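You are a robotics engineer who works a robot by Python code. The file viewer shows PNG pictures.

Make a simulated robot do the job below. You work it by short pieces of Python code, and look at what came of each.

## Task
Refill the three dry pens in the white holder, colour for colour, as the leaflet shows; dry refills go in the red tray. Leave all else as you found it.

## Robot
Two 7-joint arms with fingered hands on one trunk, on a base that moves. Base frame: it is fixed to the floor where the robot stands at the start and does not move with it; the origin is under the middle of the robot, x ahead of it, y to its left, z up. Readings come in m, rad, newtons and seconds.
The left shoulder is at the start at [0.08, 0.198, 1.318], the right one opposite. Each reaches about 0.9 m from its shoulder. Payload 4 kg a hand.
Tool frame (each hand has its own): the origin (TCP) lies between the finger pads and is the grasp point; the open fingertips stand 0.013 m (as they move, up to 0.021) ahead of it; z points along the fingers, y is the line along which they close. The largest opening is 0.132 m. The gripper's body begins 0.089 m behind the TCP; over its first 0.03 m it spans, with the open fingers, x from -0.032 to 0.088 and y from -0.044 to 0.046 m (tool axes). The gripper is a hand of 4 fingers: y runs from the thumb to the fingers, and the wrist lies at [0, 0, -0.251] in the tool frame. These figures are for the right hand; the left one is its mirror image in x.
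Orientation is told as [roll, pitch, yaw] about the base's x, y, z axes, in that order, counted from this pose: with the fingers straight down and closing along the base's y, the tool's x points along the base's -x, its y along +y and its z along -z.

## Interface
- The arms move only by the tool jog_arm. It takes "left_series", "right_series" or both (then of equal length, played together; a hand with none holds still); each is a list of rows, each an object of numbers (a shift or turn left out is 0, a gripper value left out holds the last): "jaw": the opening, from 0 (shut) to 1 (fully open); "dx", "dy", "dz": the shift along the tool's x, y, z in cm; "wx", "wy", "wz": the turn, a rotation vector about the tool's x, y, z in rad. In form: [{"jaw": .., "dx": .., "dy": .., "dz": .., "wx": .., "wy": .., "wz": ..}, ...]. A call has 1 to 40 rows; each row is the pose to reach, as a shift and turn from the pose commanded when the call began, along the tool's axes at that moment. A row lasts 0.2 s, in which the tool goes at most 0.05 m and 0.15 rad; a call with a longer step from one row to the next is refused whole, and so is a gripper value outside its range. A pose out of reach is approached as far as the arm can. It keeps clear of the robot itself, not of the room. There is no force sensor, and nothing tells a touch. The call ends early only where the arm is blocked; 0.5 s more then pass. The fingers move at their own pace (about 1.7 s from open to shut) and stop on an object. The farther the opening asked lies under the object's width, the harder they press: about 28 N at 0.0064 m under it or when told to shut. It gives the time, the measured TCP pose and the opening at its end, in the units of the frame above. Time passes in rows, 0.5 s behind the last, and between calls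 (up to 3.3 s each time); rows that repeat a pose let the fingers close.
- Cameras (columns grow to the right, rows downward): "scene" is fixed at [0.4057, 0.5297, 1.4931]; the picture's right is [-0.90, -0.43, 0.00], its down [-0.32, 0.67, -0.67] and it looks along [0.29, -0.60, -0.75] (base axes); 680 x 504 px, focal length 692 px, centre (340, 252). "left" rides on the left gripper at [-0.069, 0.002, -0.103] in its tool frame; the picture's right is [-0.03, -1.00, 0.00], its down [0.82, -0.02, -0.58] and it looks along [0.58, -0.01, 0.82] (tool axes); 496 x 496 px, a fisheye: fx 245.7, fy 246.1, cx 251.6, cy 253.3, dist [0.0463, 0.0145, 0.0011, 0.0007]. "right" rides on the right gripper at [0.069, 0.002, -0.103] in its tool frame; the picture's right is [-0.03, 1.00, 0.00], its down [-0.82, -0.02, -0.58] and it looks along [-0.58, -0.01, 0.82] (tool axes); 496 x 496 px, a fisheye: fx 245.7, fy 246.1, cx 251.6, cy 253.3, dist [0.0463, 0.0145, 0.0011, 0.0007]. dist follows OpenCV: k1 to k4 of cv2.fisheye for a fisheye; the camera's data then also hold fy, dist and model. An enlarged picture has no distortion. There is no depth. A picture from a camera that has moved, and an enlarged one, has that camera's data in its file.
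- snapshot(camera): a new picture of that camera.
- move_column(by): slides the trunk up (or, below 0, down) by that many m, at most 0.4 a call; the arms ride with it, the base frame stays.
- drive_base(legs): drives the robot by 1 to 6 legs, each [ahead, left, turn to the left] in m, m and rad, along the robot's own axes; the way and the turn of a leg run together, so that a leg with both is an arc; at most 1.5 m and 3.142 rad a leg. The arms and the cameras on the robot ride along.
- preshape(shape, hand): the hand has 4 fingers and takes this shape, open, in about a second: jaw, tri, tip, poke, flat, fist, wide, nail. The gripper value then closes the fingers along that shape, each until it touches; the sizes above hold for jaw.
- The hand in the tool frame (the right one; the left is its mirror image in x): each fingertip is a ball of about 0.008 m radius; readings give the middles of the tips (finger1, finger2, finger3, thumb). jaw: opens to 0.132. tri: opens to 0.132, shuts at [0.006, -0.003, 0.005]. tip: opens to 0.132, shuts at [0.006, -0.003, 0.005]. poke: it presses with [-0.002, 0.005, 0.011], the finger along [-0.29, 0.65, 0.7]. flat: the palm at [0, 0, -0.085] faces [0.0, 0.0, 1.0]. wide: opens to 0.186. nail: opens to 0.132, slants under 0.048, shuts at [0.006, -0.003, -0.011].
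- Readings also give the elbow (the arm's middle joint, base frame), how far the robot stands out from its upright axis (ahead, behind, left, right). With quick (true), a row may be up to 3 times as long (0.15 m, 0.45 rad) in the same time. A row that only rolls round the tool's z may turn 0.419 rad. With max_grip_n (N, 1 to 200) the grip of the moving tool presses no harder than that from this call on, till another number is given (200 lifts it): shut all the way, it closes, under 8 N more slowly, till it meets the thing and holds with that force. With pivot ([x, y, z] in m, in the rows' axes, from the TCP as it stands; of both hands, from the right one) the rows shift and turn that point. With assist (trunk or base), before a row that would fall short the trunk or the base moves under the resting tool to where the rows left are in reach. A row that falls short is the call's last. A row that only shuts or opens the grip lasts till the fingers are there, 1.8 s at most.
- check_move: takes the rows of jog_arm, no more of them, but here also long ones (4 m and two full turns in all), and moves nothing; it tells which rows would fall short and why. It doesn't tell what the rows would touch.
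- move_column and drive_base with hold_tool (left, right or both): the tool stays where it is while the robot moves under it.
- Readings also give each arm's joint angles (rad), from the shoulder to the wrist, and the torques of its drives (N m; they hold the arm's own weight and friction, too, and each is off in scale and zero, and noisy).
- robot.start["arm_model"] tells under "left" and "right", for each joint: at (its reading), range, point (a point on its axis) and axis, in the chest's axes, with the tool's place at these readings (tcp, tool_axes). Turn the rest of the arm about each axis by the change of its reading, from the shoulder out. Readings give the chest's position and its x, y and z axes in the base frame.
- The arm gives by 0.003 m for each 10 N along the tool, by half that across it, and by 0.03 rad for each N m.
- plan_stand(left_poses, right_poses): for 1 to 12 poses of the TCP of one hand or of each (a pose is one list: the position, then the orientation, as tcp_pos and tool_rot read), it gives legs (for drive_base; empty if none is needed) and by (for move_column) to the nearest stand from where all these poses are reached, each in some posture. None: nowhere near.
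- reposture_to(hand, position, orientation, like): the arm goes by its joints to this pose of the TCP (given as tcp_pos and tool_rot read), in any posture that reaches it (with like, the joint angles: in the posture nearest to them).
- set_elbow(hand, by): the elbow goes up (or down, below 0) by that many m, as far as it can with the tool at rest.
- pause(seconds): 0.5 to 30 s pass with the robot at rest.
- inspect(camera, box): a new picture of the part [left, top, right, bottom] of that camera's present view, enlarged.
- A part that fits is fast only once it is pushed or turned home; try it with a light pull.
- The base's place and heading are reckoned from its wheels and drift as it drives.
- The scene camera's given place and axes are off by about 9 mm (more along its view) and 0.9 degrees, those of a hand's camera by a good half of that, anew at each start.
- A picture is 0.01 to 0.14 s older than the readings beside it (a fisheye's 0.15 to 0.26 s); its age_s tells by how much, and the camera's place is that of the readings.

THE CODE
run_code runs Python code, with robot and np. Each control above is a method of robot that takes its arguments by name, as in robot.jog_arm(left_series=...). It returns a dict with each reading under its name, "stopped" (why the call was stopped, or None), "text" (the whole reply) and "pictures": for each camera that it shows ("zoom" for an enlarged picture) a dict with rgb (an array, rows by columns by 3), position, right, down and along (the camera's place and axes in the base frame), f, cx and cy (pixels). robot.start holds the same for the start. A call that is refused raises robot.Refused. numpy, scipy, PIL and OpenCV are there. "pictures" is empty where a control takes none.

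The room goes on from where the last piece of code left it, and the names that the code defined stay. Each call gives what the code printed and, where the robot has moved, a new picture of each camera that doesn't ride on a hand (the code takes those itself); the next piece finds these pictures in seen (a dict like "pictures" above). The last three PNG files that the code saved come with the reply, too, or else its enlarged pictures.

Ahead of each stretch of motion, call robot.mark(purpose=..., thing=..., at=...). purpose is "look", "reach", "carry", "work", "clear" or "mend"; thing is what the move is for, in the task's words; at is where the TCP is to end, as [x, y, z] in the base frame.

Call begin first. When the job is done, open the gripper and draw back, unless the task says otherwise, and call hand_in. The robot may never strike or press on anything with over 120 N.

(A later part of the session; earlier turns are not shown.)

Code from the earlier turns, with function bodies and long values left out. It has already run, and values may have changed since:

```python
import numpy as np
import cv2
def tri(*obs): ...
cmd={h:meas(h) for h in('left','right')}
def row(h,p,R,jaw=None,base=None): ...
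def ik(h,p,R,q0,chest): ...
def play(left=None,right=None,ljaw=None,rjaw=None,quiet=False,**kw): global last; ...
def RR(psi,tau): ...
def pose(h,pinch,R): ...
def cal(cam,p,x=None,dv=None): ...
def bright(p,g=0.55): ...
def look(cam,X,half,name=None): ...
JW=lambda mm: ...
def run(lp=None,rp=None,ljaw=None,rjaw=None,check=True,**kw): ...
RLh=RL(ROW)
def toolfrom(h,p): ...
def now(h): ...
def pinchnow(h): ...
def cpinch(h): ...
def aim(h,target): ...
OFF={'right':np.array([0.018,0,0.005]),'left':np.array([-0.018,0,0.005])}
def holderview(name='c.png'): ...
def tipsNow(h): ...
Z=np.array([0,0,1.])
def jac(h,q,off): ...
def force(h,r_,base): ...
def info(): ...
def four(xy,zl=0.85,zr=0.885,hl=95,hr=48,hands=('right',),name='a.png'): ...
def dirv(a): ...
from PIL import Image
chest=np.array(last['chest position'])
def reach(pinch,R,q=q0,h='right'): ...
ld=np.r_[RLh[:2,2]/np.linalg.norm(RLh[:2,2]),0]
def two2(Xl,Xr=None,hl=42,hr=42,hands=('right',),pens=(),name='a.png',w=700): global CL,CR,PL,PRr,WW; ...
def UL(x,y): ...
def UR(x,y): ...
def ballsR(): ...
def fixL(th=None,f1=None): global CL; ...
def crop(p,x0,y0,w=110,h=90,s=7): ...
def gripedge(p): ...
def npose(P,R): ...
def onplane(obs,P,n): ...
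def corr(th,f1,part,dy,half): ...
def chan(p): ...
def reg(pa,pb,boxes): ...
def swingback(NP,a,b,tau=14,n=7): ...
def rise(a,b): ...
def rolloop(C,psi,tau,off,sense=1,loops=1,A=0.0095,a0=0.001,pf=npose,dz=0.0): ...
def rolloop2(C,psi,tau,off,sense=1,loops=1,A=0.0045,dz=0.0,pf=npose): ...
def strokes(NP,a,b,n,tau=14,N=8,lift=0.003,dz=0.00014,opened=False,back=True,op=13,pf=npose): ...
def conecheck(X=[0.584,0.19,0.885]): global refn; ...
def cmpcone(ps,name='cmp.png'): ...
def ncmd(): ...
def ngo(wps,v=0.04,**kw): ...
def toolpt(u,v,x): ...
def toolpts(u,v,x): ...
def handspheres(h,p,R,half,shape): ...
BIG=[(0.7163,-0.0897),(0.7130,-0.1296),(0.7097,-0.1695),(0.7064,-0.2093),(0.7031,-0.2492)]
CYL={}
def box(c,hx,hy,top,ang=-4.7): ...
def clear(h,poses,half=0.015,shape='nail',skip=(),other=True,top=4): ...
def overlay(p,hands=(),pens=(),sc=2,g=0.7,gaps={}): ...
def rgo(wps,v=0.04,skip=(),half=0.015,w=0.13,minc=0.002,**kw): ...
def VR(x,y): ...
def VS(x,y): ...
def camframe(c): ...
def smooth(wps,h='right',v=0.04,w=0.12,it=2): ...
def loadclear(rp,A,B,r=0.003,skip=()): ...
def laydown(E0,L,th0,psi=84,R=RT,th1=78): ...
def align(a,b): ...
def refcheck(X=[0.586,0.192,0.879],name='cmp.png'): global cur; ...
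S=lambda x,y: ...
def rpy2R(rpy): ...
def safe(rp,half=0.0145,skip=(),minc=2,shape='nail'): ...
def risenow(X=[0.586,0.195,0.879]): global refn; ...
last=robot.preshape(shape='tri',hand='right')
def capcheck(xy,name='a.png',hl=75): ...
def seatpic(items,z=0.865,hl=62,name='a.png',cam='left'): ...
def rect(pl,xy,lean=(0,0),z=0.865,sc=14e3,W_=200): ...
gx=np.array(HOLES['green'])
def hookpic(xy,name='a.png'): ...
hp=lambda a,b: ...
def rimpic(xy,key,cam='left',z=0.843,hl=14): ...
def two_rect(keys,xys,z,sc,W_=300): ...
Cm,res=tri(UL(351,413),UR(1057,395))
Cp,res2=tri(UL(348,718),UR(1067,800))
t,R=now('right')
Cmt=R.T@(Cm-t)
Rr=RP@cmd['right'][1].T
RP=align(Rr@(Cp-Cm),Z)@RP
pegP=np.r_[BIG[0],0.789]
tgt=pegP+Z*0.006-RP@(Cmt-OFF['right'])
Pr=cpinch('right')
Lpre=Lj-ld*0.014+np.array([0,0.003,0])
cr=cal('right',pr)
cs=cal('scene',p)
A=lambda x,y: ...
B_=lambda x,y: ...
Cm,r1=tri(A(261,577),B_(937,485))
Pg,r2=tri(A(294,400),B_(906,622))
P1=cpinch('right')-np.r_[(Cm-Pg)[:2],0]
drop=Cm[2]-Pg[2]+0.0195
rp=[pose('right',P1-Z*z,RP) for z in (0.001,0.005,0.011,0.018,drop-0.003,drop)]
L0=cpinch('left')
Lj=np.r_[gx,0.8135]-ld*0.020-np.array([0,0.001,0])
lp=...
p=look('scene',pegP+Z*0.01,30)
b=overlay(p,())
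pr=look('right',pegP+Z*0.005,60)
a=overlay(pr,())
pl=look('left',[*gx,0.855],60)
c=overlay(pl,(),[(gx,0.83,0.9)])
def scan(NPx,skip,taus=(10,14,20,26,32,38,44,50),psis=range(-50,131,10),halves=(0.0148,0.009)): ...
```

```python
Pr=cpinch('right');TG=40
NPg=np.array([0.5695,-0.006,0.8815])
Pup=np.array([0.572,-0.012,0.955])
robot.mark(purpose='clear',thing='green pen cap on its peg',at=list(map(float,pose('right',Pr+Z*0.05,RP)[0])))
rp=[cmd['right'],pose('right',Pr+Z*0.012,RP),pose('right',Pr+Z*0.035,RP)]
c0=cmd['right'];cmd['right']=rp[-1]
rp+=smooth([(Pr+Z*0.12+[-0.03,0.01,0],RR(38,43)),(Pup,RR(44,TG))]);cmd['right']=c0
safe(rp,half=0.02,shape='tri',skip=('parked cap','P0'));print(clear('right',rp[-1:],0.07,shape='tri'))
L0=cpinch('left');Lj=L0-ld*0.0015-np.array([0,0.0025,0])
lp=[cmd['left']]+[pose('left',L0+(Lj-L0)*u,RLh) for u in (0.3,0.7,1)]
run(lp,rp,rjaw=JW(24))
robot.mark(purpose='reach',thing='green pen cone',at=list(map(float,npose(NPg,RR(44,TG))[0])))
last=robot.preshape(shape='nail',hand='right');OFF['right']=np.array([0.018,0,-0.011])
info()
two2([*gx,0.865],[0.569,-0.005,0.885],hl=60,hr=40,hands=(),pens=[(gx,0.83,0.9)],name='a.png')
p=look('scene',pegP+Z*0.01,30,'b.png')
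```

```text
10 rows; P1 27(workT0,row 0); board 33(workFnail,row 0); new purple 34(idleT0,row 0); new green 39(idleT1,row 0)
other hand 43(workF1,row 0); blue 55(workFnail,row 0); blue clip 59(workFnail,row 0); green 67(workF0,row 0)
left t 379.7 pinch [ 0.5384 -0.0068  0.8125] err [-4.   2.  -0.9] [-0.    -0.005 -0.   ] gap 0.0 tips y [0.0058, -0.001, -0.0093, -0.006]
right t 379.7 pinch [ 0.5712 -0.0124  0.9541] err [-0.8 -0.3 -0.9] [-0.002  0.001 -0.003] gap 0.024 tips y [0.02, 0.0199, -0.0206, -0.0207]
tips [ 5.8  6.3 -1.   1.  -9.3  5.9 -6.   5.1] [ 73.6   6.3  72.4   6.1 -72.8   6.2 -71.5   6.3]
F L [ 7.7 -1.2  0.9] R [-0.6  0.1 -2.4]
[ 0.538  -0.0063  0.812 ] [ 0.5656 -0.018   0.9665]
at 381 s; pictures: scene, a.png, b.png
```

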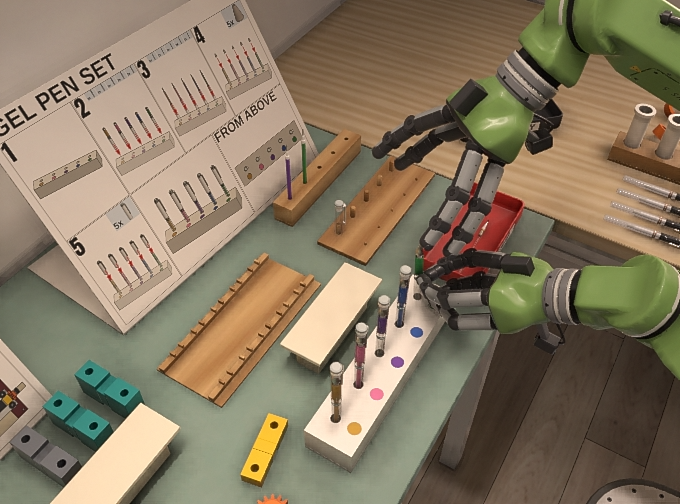

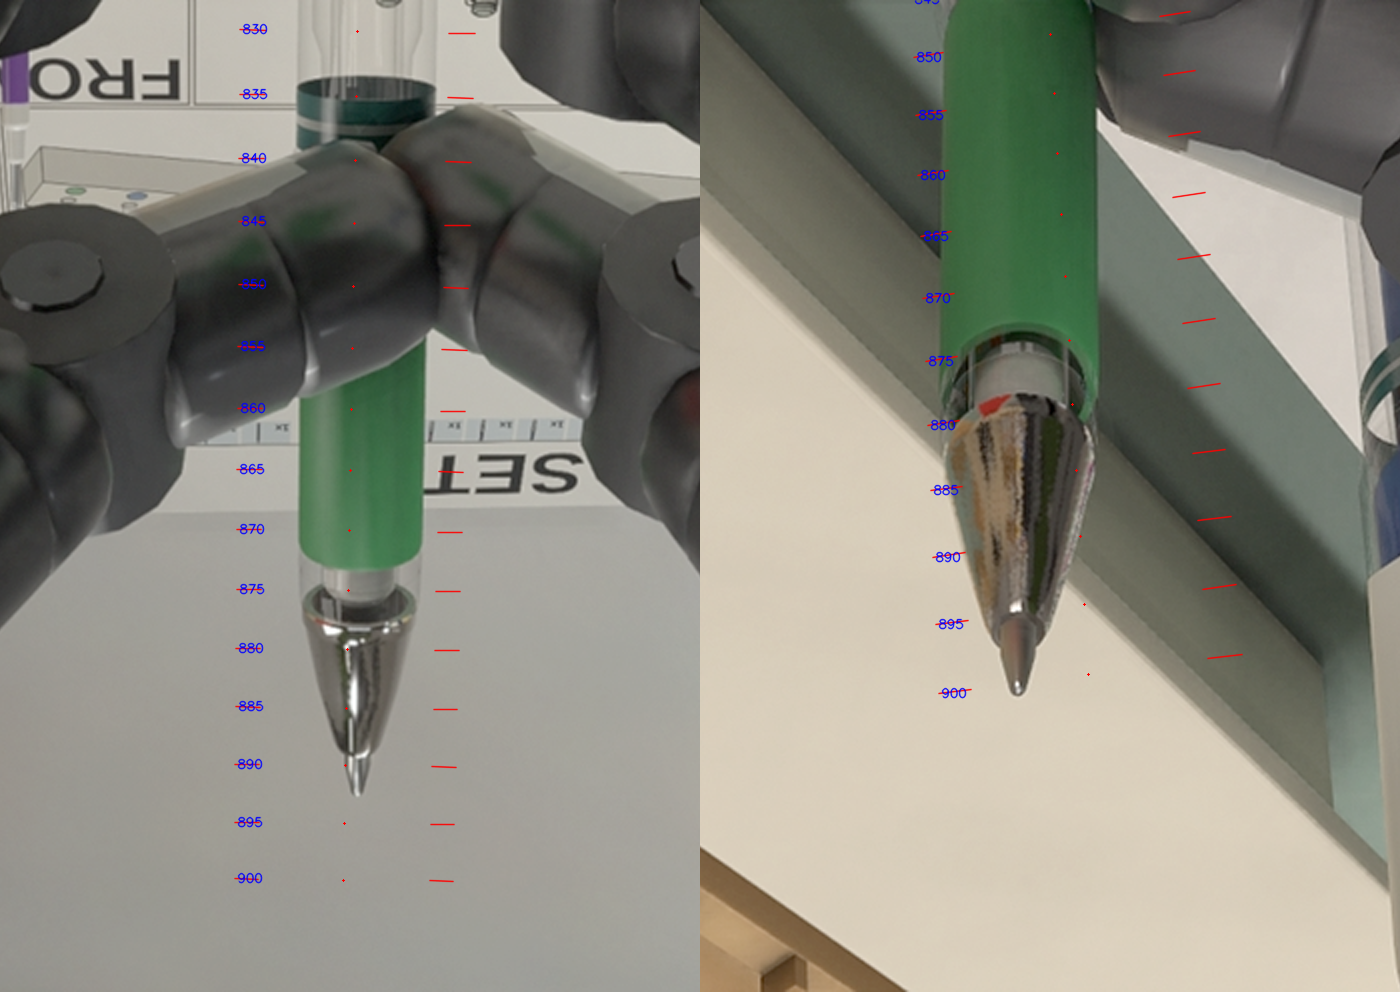

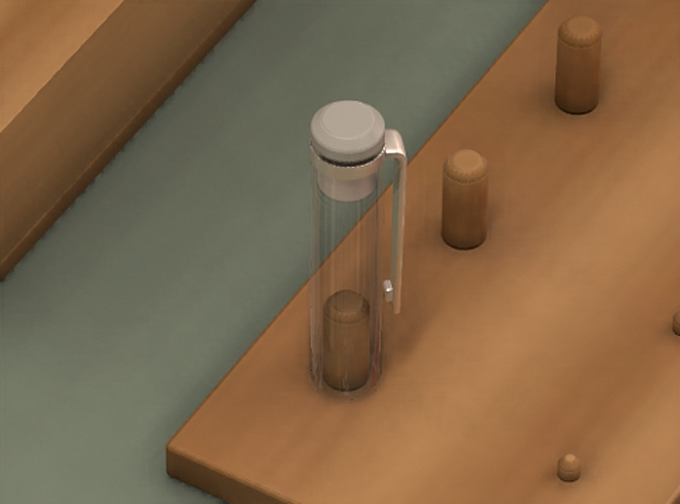

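```python
Cb,r1=tri(UL(359,606),UR(1020,450));Tp,r2=tri(UL(358,795),UR(1018,692));print(Cb,r1,Tp,r2)
print(last['left_fingertips'])
pr=look('right',[*gx,0.84],40);p=look('scene',[*gx,0.84],25)
Image.fromarray(np.hstack([overlay(pr,()),overlay(p,())[:992,230:1130]])).save('a.png')
```

```text
[ 0.5689 -0.0063  0.8786] [0.0001, 0.0001] [ 0.5702 -0.0062  0.8961] [0.0001, 0.0001]
[[-0.0182, 0.0058, 0.0063], [0.0177, -0.001, 0.001], [0.018, -0.0093, 0.0059], [-0.0194, -0.006, 0.0051]]
at 381 s; pictures: a.png
```

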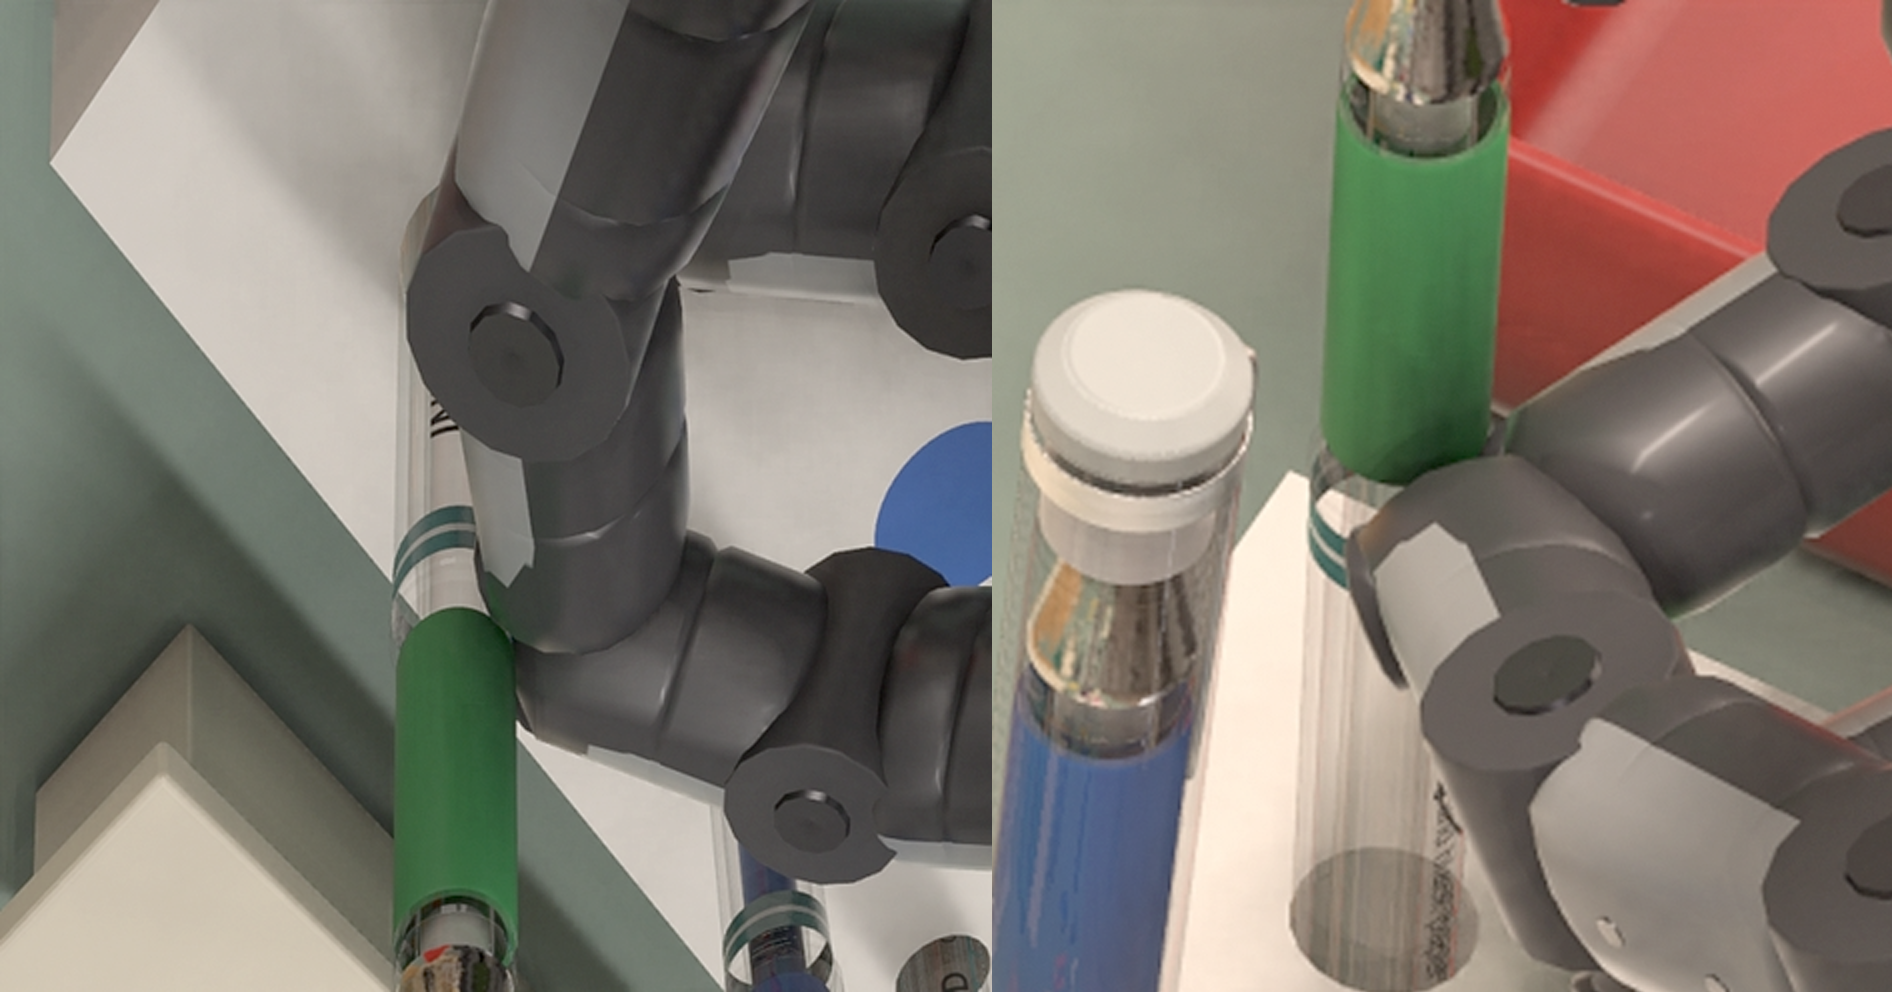

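```python
refG=look('left',Cb+[0,0,0.0004],20)
NPg=np.array([0.5692,-0.0066,0.8822]);RA=RR(44,TG)
n0=ncmd()
us=[0.03,0.08,0.14,0.21,0.3,0.42,0.58,0.76,0.92,1]
rp=[npose(n0+(NPg-n0)*u,RA) for u in us]
safe(rp[:3],half=0.07,skip=('green',));safe(rp[3:6],half=0.045,skip=('green',));safe(rp[6:],half=0.0148,skip=('green',))
run(None,rp,rjaw=JW(13))
BR=np.array(last['right_joint torques'])
two2(NPg,hl=42,hr=45,hands=('right',),name='a.png')
sw=[npose(NPg,RR(44+8.4*i,TG)) for i in range(1,13)]
print(robot.check_move(right_series=[row('right',*x) for x in sw])['text']);print(clear('right',sw,0.0148,skip=('green',)))
```

```text
3 rows; other hand 39(workF1,row 2); blue 61(workFnail,row 2); blue clip 64(workFnail,row 2); purple 81(idleFnail,row 2)
3 rows; other hand 27(workF1,row 2); blue 38(workFnail,row 2); blue clip 39(workFnail,row 2); purple 67(idleF0,row 2)
4 rows; blue 6(idleF0,row 3); blue clip 6(idleF0,row 3); other hand 15(workF0,row 3); purple clip 45(idleF0,row 3)
left t 383.2 pinch [ 0.5384 -0.0067  0.8126] err [-4.   2.1 -0.8] [-0.    -0.005  0.002] gap 0.0 tips y [0.0058, -0.001, -0.0093, -0.006]
right t 383.2 pinch [ 0.5665 -0.0091  0.8878] err [ 1.2  1.3 -1. ] [-0.003  0.003  0.   ] gap 0.0144 tips y [0.0141, 0.0131, -0.0139, -0.0159]
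right hand would fall short: row 12 (row 12: joint 7 at its end (1 is at the shoulder); short by 0.001 m and 0.087 rad; the last pose is in reach with the trunk moved by -0.05 m; with assist the robot looks for a place from which the rows are in reach)
right fingertips at the last pose, as now bent (base frame): [[0.566, -0.021, 0.889], [0.544, -0.005, 0.912], [0.56, 0.018, 0.912], [0.583, 0.003, 0.887]]
blue 4(idleT0,row 11); blue clip 6(idleT0,row 11); other hand 17(workF0,row 8); purple clip 43(idleT0,row 11)
at 383 s; pictures: scene, a.png
```

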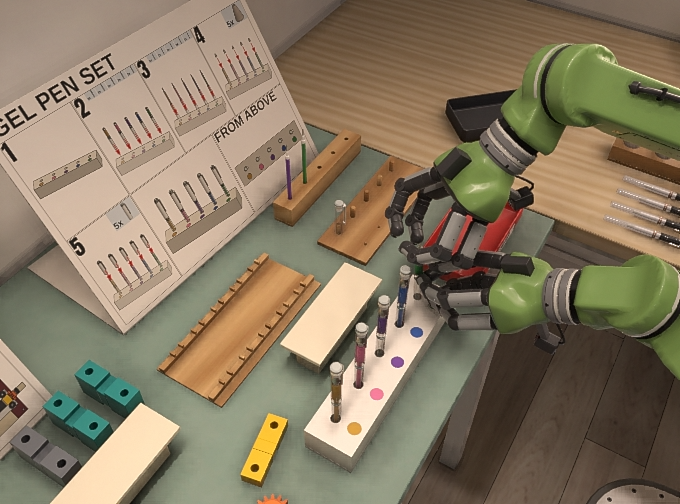

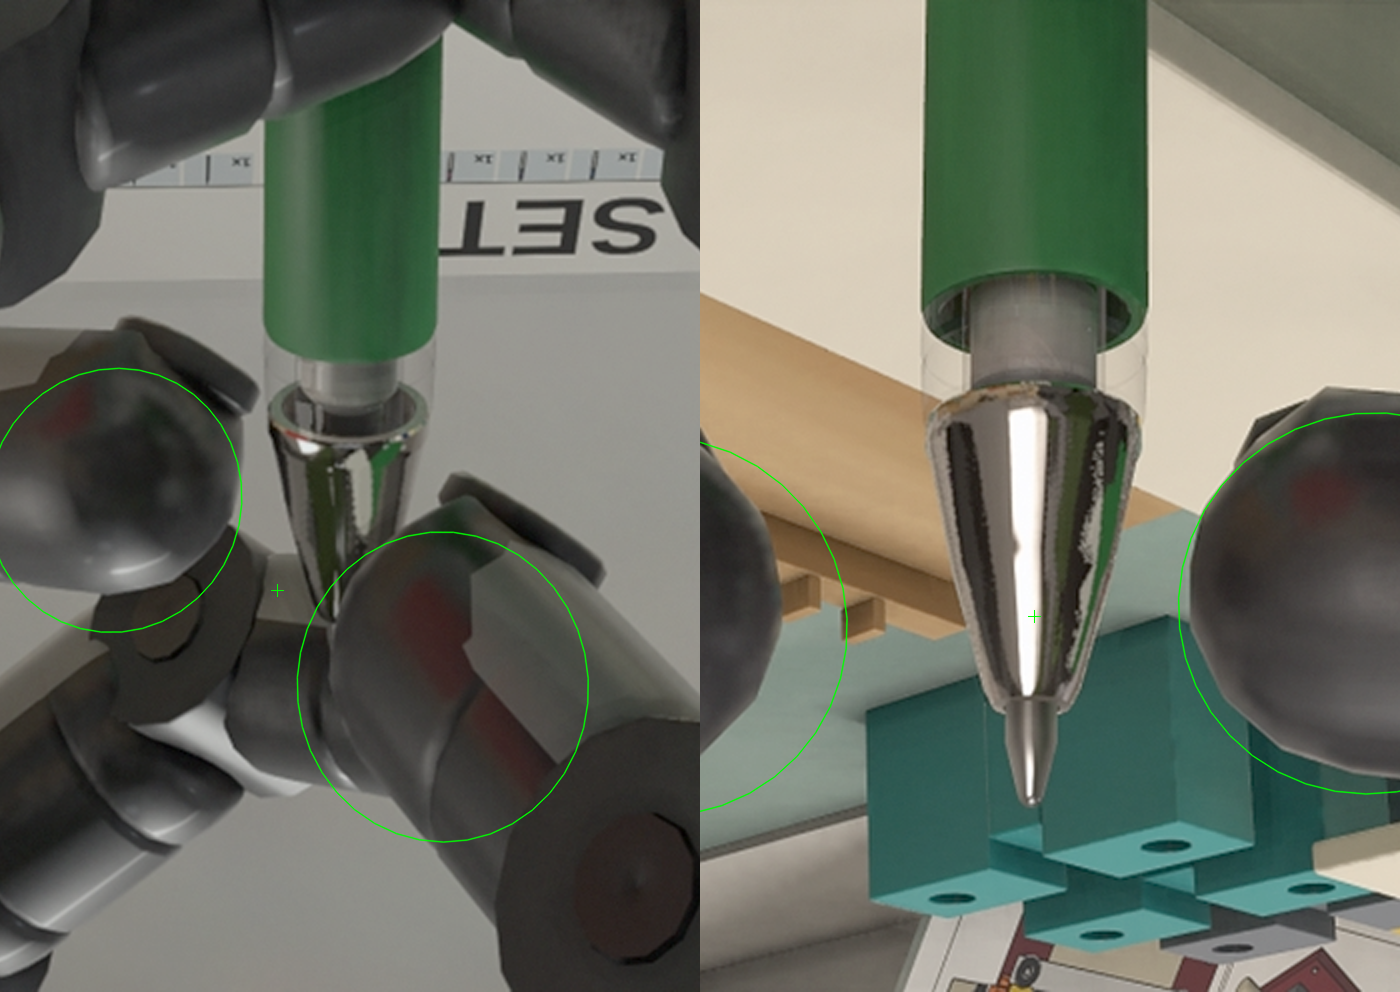

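```python
def gripedge2(p):
    im=p['rgb'].astype(float);s=(im.max(2)-im.min(2))
    m=s>np.percentile(s[120:180,200:300],80)*0.5
    rows=np.where(m[:300].sum(1)>90)[0];y1=rows.max()
    xs=np.where(m[y1-25])[0];xc=np.median(xs)
    col=s[y1-12:y1+20,int(xc)-10:int(xc)+11].mean(1);hi=col[:4].mean();lo=col[-3:].mean()
    i=np.where(col<(hi+lo)/2)[0][0];ye=y1-12+i-1+(col[i-1]-(hi+lo)/2)/(col[i-1]-col[i])
    return xc,ye
def cmp2(ps,name='cmp.png'):
    outs=[]
    for p in ps:
        xc,ye=gripedge2(p)
        Mx=np.array([[5,0,-5*(xc-70)],[0,5,-5*(ye-15)]],float)
        o=cv2.warpAffine(bright(p,0.6),Mx,(700,650),flags=cv2.INTER_CUBIC)
        for y in range(75,650,52): cv2.line(o,(0,y),(50,y),(255,0,0),1);cv2.line(o,(650,y),(700,y),(255,0,0),1)
        outs.append(o)
    Image.fromarray(np.hstack(outs)).save(name)
txtA=look('left',[*gx,0.826],20)
robot.mark(purpose='work',thing='green pen cone: unscrew',at=list(map(float,npose(NPg,RR(132,TG))[0])))
NPg=NPg+np.array([-0.0005,-0.0005,0.0005])
strokes(NPg,44,132,1,tau=TG,N=200,lift=0,opened=True,back=False)
info()
two2(NPg,hl=42,hr=45,hands=(),name='a.png')
refn=look('left',Cb+[0,0,0.0004],20);cmp2([refG,refn])
txtB=look('left',[*gx,0.826],20)
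Image.fromarray(np.hstack([bright(txtA,0.6),bright(txtB,0.6)])).save('c.png')
```

```text
left t 387.1 pinch [ 0.5377 -0.0057  0.8122] err [-4.6  3.1 -1.2] [-0.    -0.004  0.005] gap 0.0 tips y [0.0058, -0.002, -0.0098, -0.006]
right t 387.1 pinch [ 0.5736 -0.0124  0.8899] err [ 1.3 -1.2  0.6] [-0.002 -0.002 -0.002] gap 0.0 tips y [0.0054, 0.0042, -0.0047, -0.004]
tips [ 5.8  6.3 -2.   1.  -9.8  5.6 -6.   5.1] [  5.4 -12.4   4.2 -13.5  -4.7 -12.1  -4.  -14.5]
F L [ 5.8 -3.   1. ] R [-3.9 -1.   8.1]
[ 0.5368 -0.0048  0.8124] [ 0.575  -0.011   0.8893]
at 387 s; pictures: scene, a.png, cmp.png, c.png
```

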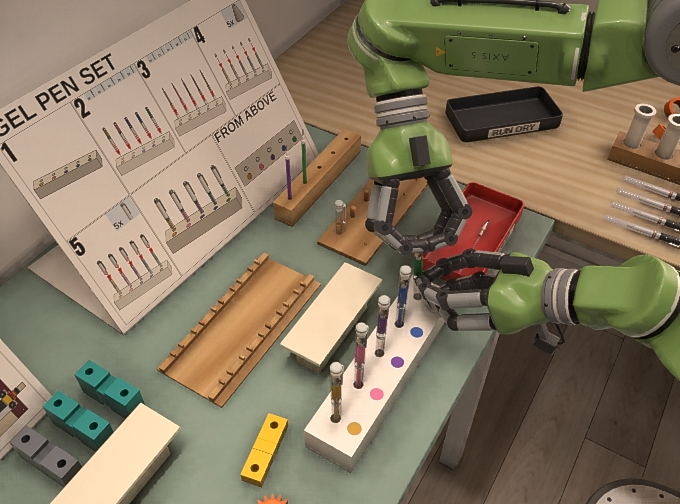

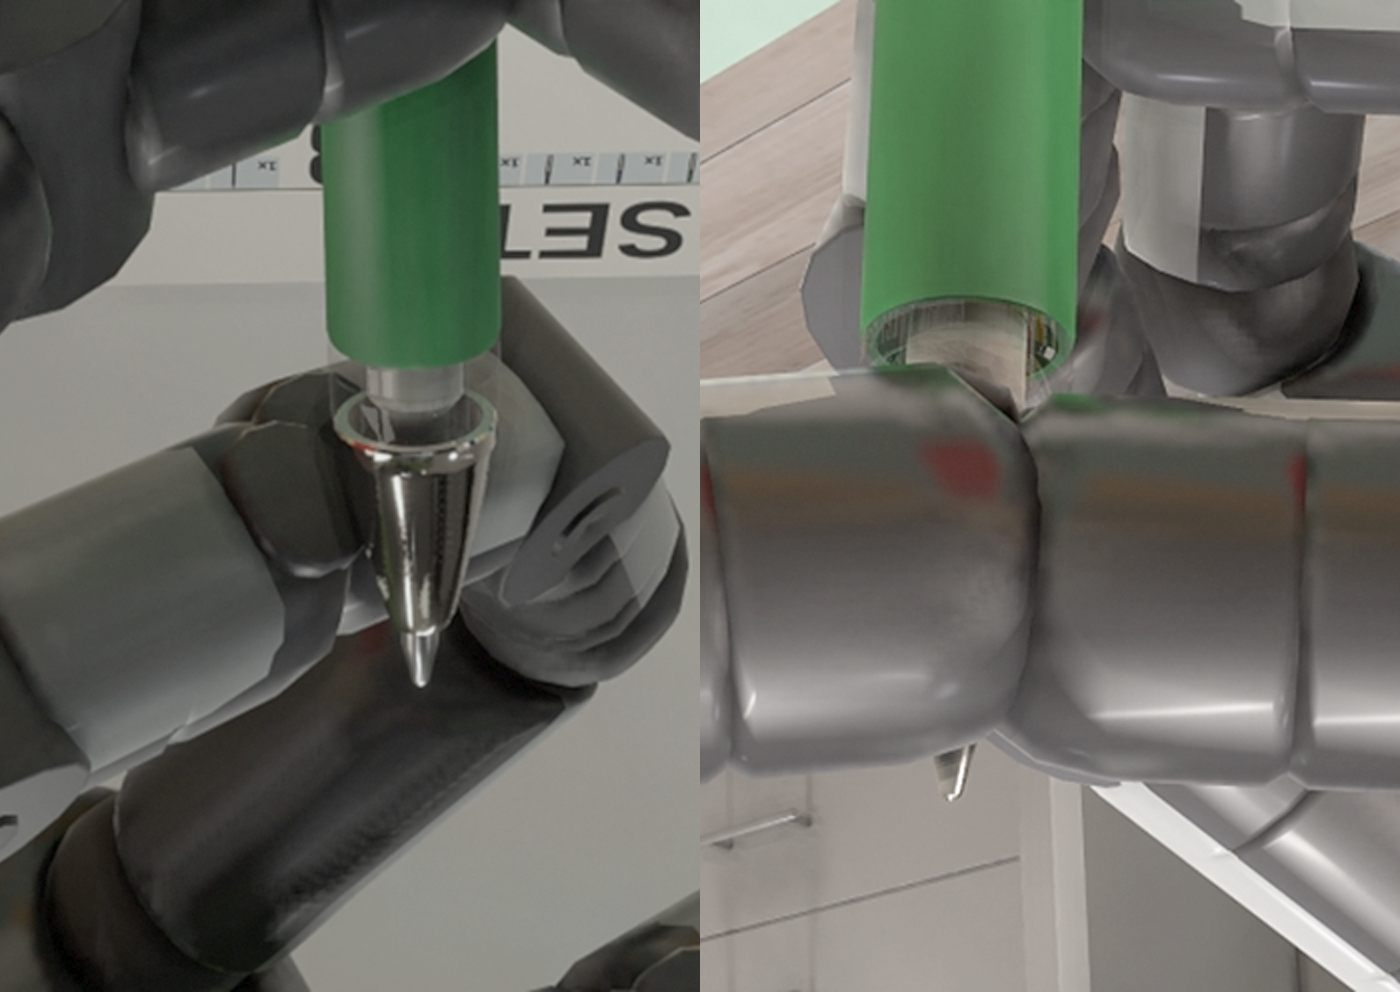

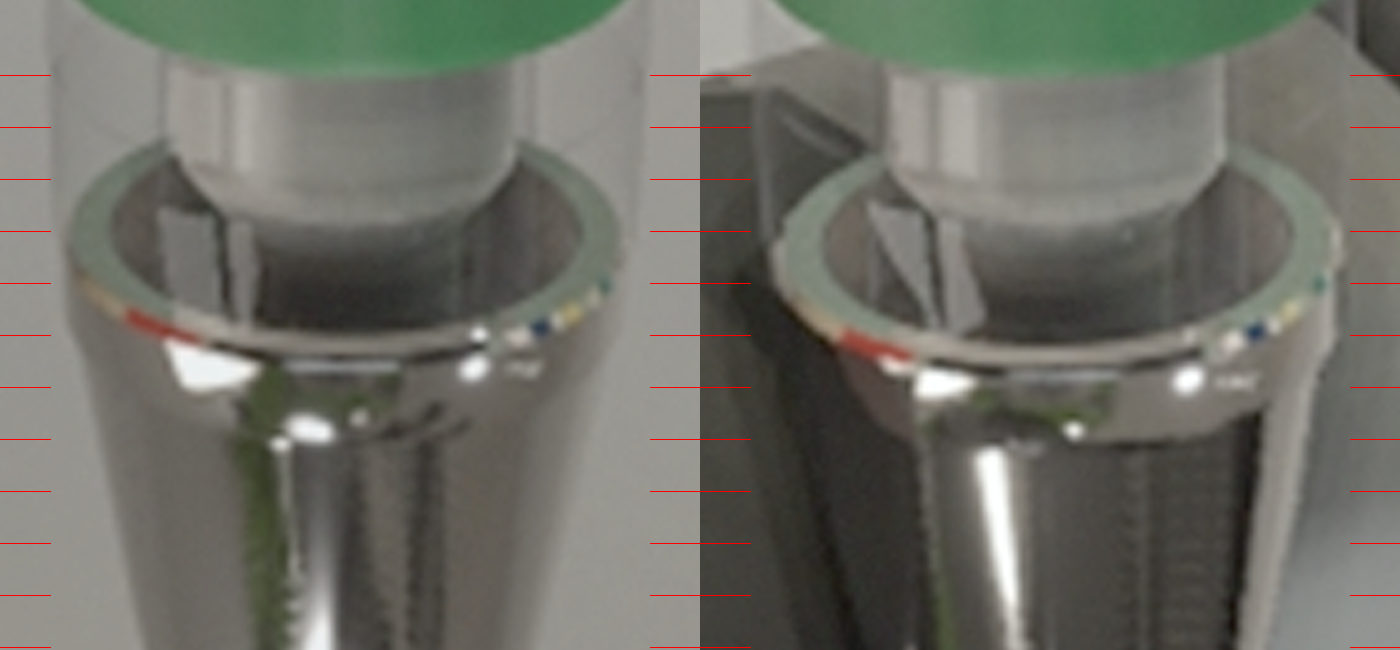

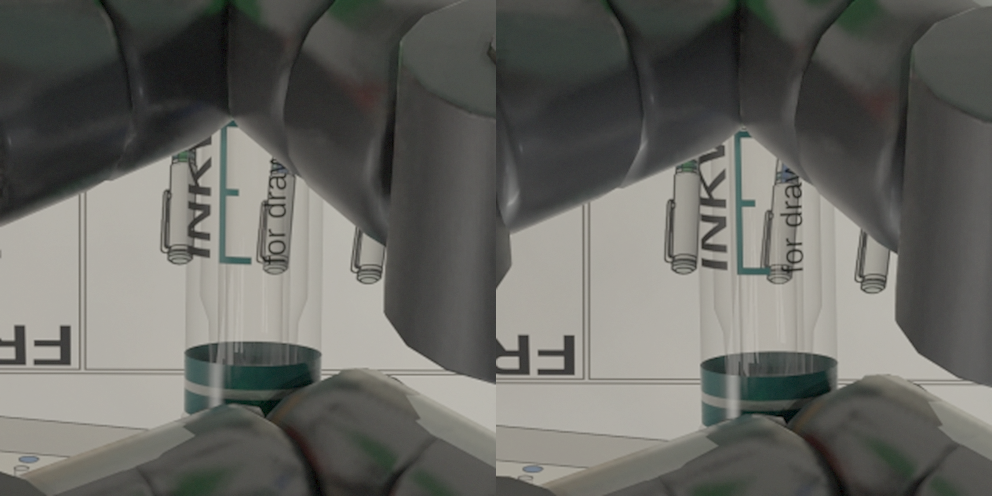

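```python
pf=lambda P,R:pose('right',P,R)
TG=44;BP=np.array([0.5688,-0.0055,0.8878])
P0_=cpinch('right')
rp=[cmd['right']]+[pf(P0_+(BP-P0_)*min(1,i/8),RR(132-86*i/11,40+4*min(1,i/4))) for i in range(1,12)]
safe(rp[1:],half=0.0148,skip=('green',))
robot.mark(purpose='mend',thing='green pen cone: grip anew with the pads',at=list(map(float,rp[-1][0])))
run(None,rp,rjaw=JW(14))
two2(BP-Z*0.003,hl=42,hr=45,hands=('right',),name='a.png');info()
```

```text
11 rows; blue 5(idleF0,row 10); blue clip 6(idleF0,row 10); other hand 13(workF0,row 10); purple clip 42(idleF0,row 10)
left t 390.7 pinch [ 0.5378 -0.0074  0.8139] err [-4.5  1.4  0.5] [-0.    -0.004  0.003] gap 0.0 tips y [0.0058, -0.0018, -0.0098, -0.006]
right t 390.7 pinch [ 0.5697 -0.0049  0.8883] err [1.  0.6 0.5] [-0.001  0.001 -0.003] gap 0.014 tips y [0.0152, 0.0151, -0.0151, -0.0151]
tips [ 5.8  6.3 -1.8  1.3 -9.8  5.6 -6.   5.1] [ 15.2 -11.1  15.1 -10.7 -15.1 -11.3 -15.1 -11.5]
F L [ 5.  -1.2  2.3] R [ 1.   1.  -1.2]
[ 0.5364 -0.0054  0.8126] [ 0.5688 -0.0045  0.8882]
at 391 s; pictures: scene, a.png
```

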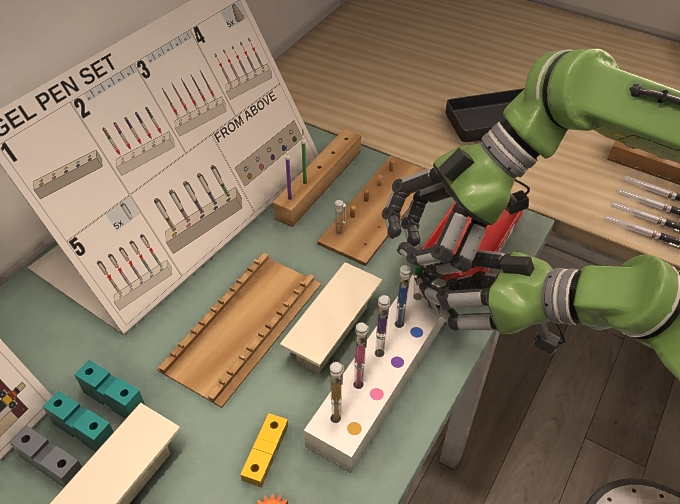

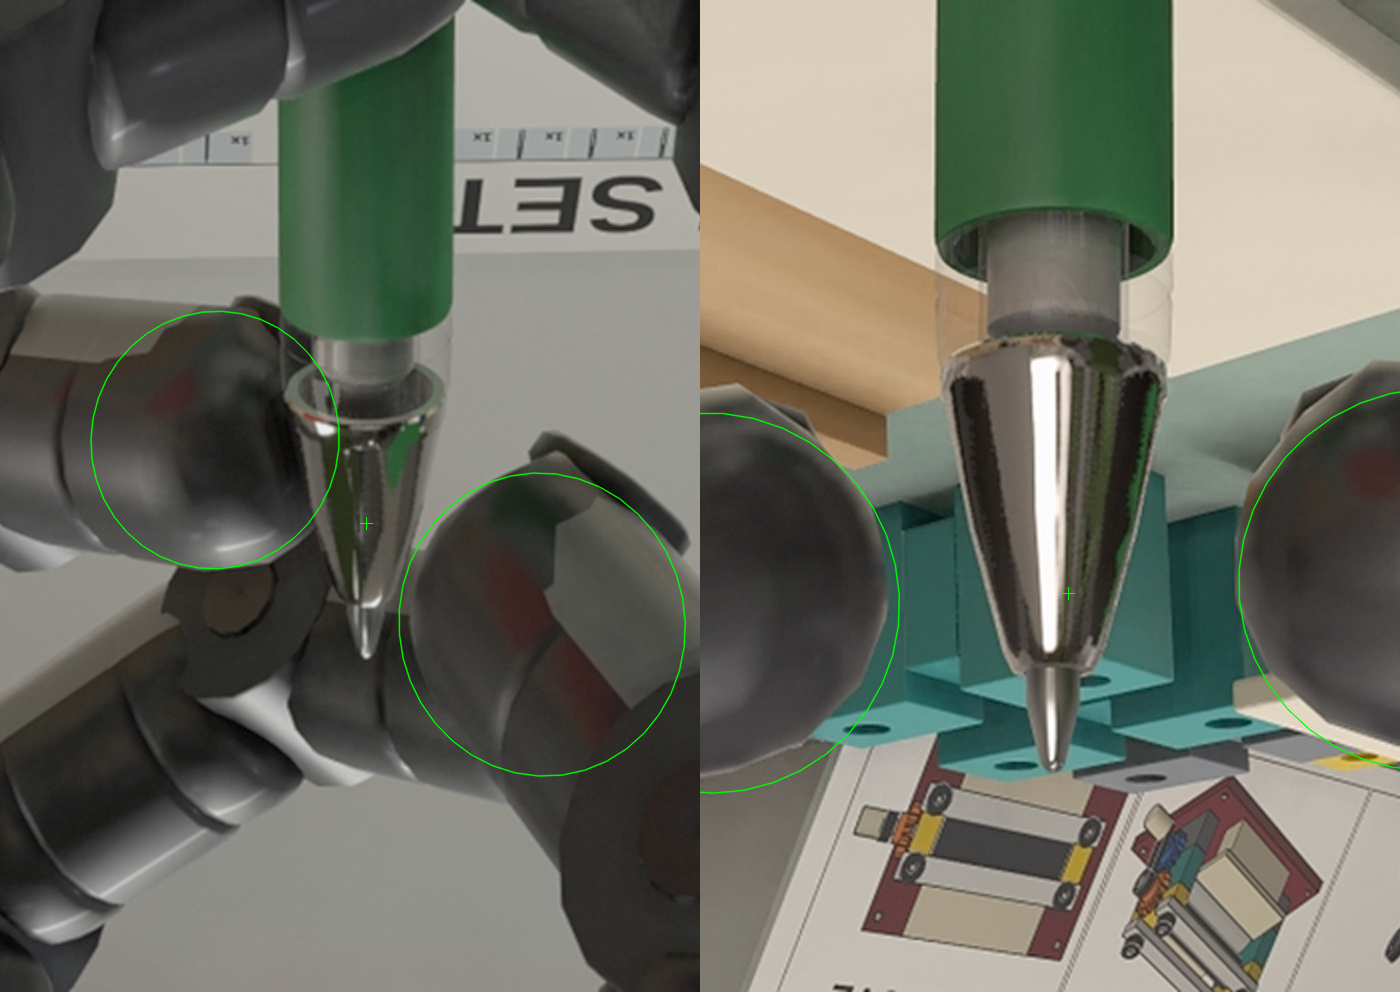

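```python
robot.mark(purpose='work',thing='green pen cone: unscrew',at=list(map(float,pf(BP,RR(134,TG))[0])))
BP=np.array([0.5688,-0.0057,0.8875])
strokes(BP,46,134,1,tau=TG,N=4,lift=0,opened=True,back=False,pf=pf,op=14)
info()
two2(BP-Z*0.003,hl=42,hr=45,hands=('right',),name='a.png')
ref1=refn;refn=look('left',Cb+[0,0.001,0.0004],20);cmp2([ref1,refn])
```

```text
left t 394.1 pinch [ 0.5381 -0.0073  0.8141] err [-4.2  1.5  0.7] [-0.    -0.004  0.003] gap 0.0 tips y [0.0058, -0.0018, -0.0098, -0.006]
right t 394.1 pinch [ 0.5673 -0.0045  0.8868] err [-1.4  1.2 -0.6] [ 0.002  0.004 -0.002] gap 0.0014 tips y [0.01, 0.005, -0.0065, -0.0076]
tips [ 5.8  6.3 -1.8  1.3 -9.8  5.6 -6.   5.1] [ 10.   -9.8   5.  -12.7  -6.5 -12.   -7.6 -11.1]
F L [ 7.1 -1.3  0.7] R [ 1.5 -3.9  6.3]
[ 0.5376 -0.0061  0.8129] [ 0.5686 -0.0038  0.8875]
at 394 s; pictures: scene, a.png, cmp.png
```

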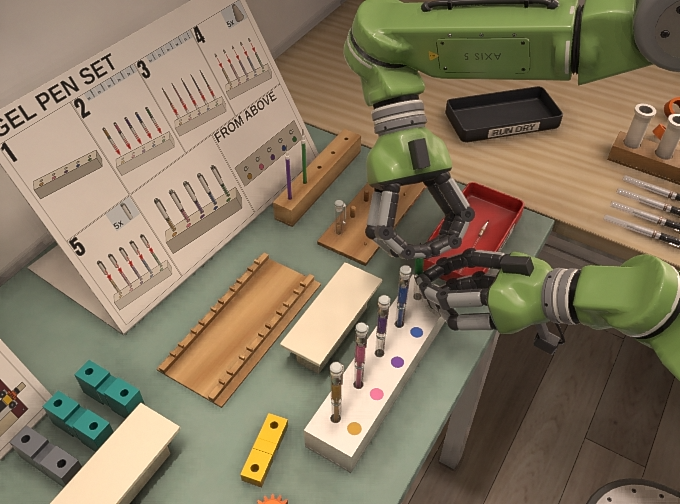

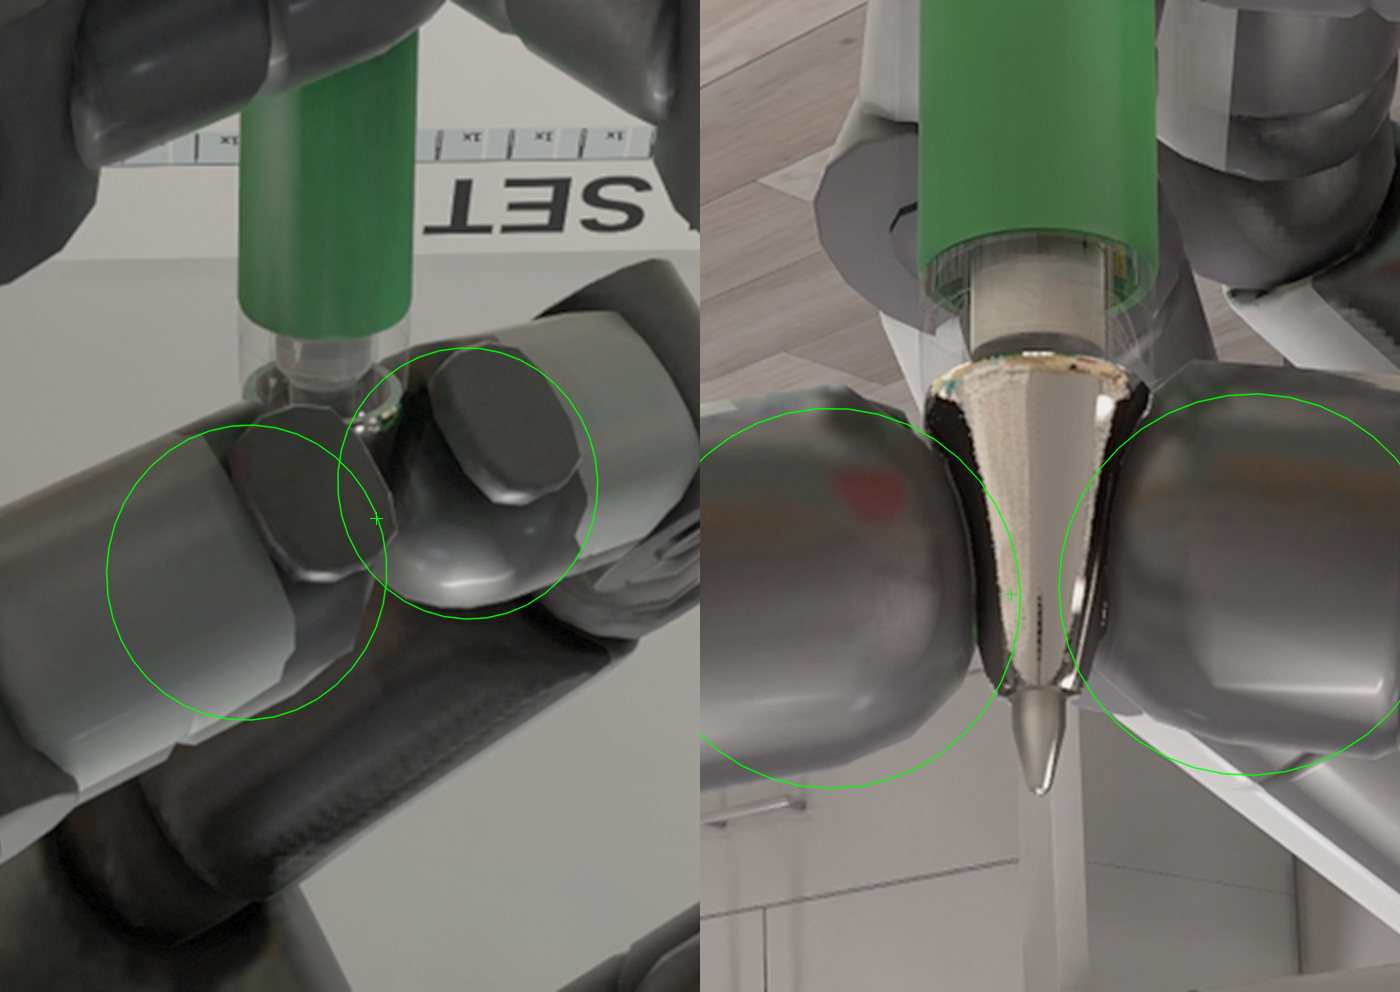

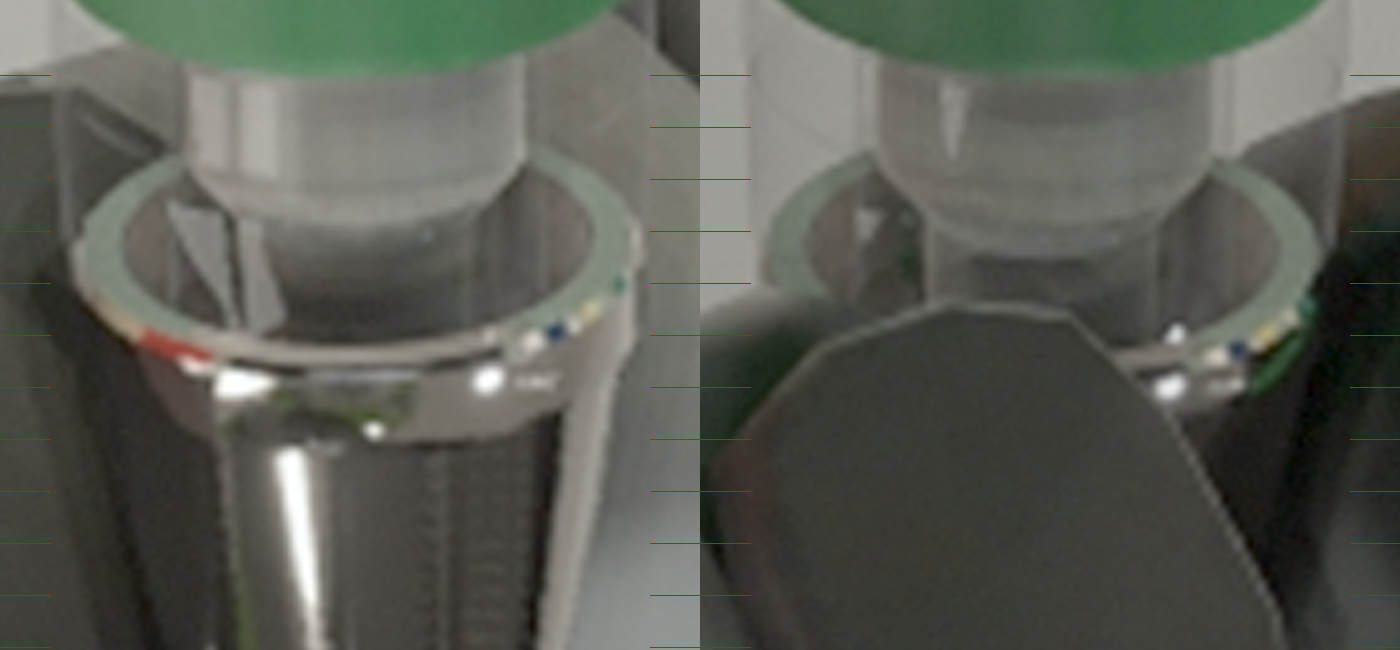

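```python
def ringprof(p):
    xc,ye=gripedge2(p)
    Mx=np.array([[4,0,-4*(xc-60)],[0,4,-4*ye]],float)
    return cv2.warpAffine(p['rgb'].mean(2).astype('f4')**0.6,Mx,(480,480),flags=cv2.INTER_CUBIC)
def rise2(ref,p):
    a=ringprof(ref);b=ringprof(p)
    X_,Y_=np.meshgrid(np.arange(480),np.arange(480))
    # near arc of the cone's base ring in the reference
    yc=138;e=np.sqrt(((X_-238)/200)**2+((Y_-yc)/76)**2)
    m=((e>0.86)&(e<1.17)&(Y_>yc+10)&(np.abs(X_-238)<205)).astype('f4')
    T=a[140:240,25:455];Mk=m[140:240,25:455];best=[]
    for dy in range(-12,130):
        sc=[]
        for dx in range(-16,17,2):
            Bq=b[140+dy:240+dy,25+dx:455+dx];u=T[Mk>0];v=Bq[Mk>0];sc.append(np.corrcoef(u,v)[0,1])
        best.append(max(sc))
    i=int(np.argmax(best));return round((i-12)/4/10.2,2),round(best[i],2)
print(rise2(refG,ref1),rise2(refG,refn))
def turn(P,a,b,N=4,tau=44,op=14,first_open=False,close_turn=True,back=True,lift=0):
    k=int(np.ceil(abs(b-a)/8.5));rp=[];jw=[]
    if close_turn:
        rp+=[pf(P,RR(a,tau))]+[pf(P,RR(a+(b-a)*i/k,tau)) for i in range(1,k+1)];jw+=[0]*(k+1)
    if lift: rp+=[pf(P+Z*lift,RR(b,tau))];jw+=[0]
    if back:
        rp+=[rp[-1] if rp else cmd['right']]+[pf(P,RR(b+(a-b)*i/k,tau)) for i in range(1,k+1)];jw+=[JW(op)]*(k+1)
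    play(None,rp,None,jw,quiet=True,max_grip_n=N)
turn(BP,46,134,close_turn=False)
Xc=Cb+[0,0.001,0.0004]
refn=look('left',Xc,20);r0=rise2(refG,refn);print(r0)
for k in range(2):
    BP=BP+Z*0.0002
    turn(BP,46,134);refn=look('left',Xc,20);r=rise2(refG,refn);print(r,last['time'])
    if r[0]<r0[0]+0.08: break
    r0=r
cmp2([refG,refn]);two2(BP-Z*0.003,hl=42,hr=45,hands=('right',),name='a.png')
```

```text
(0.2, np.float64(0.68)) (0.0, np.float64(0.31))
(0.42, np.float64(0.87))
(0.59, np.float64(0.85)) 404.3
(0.71, np.float64(0.8)) 411.0
at 411 s; pictures: scene, cmp.png, a.png
```

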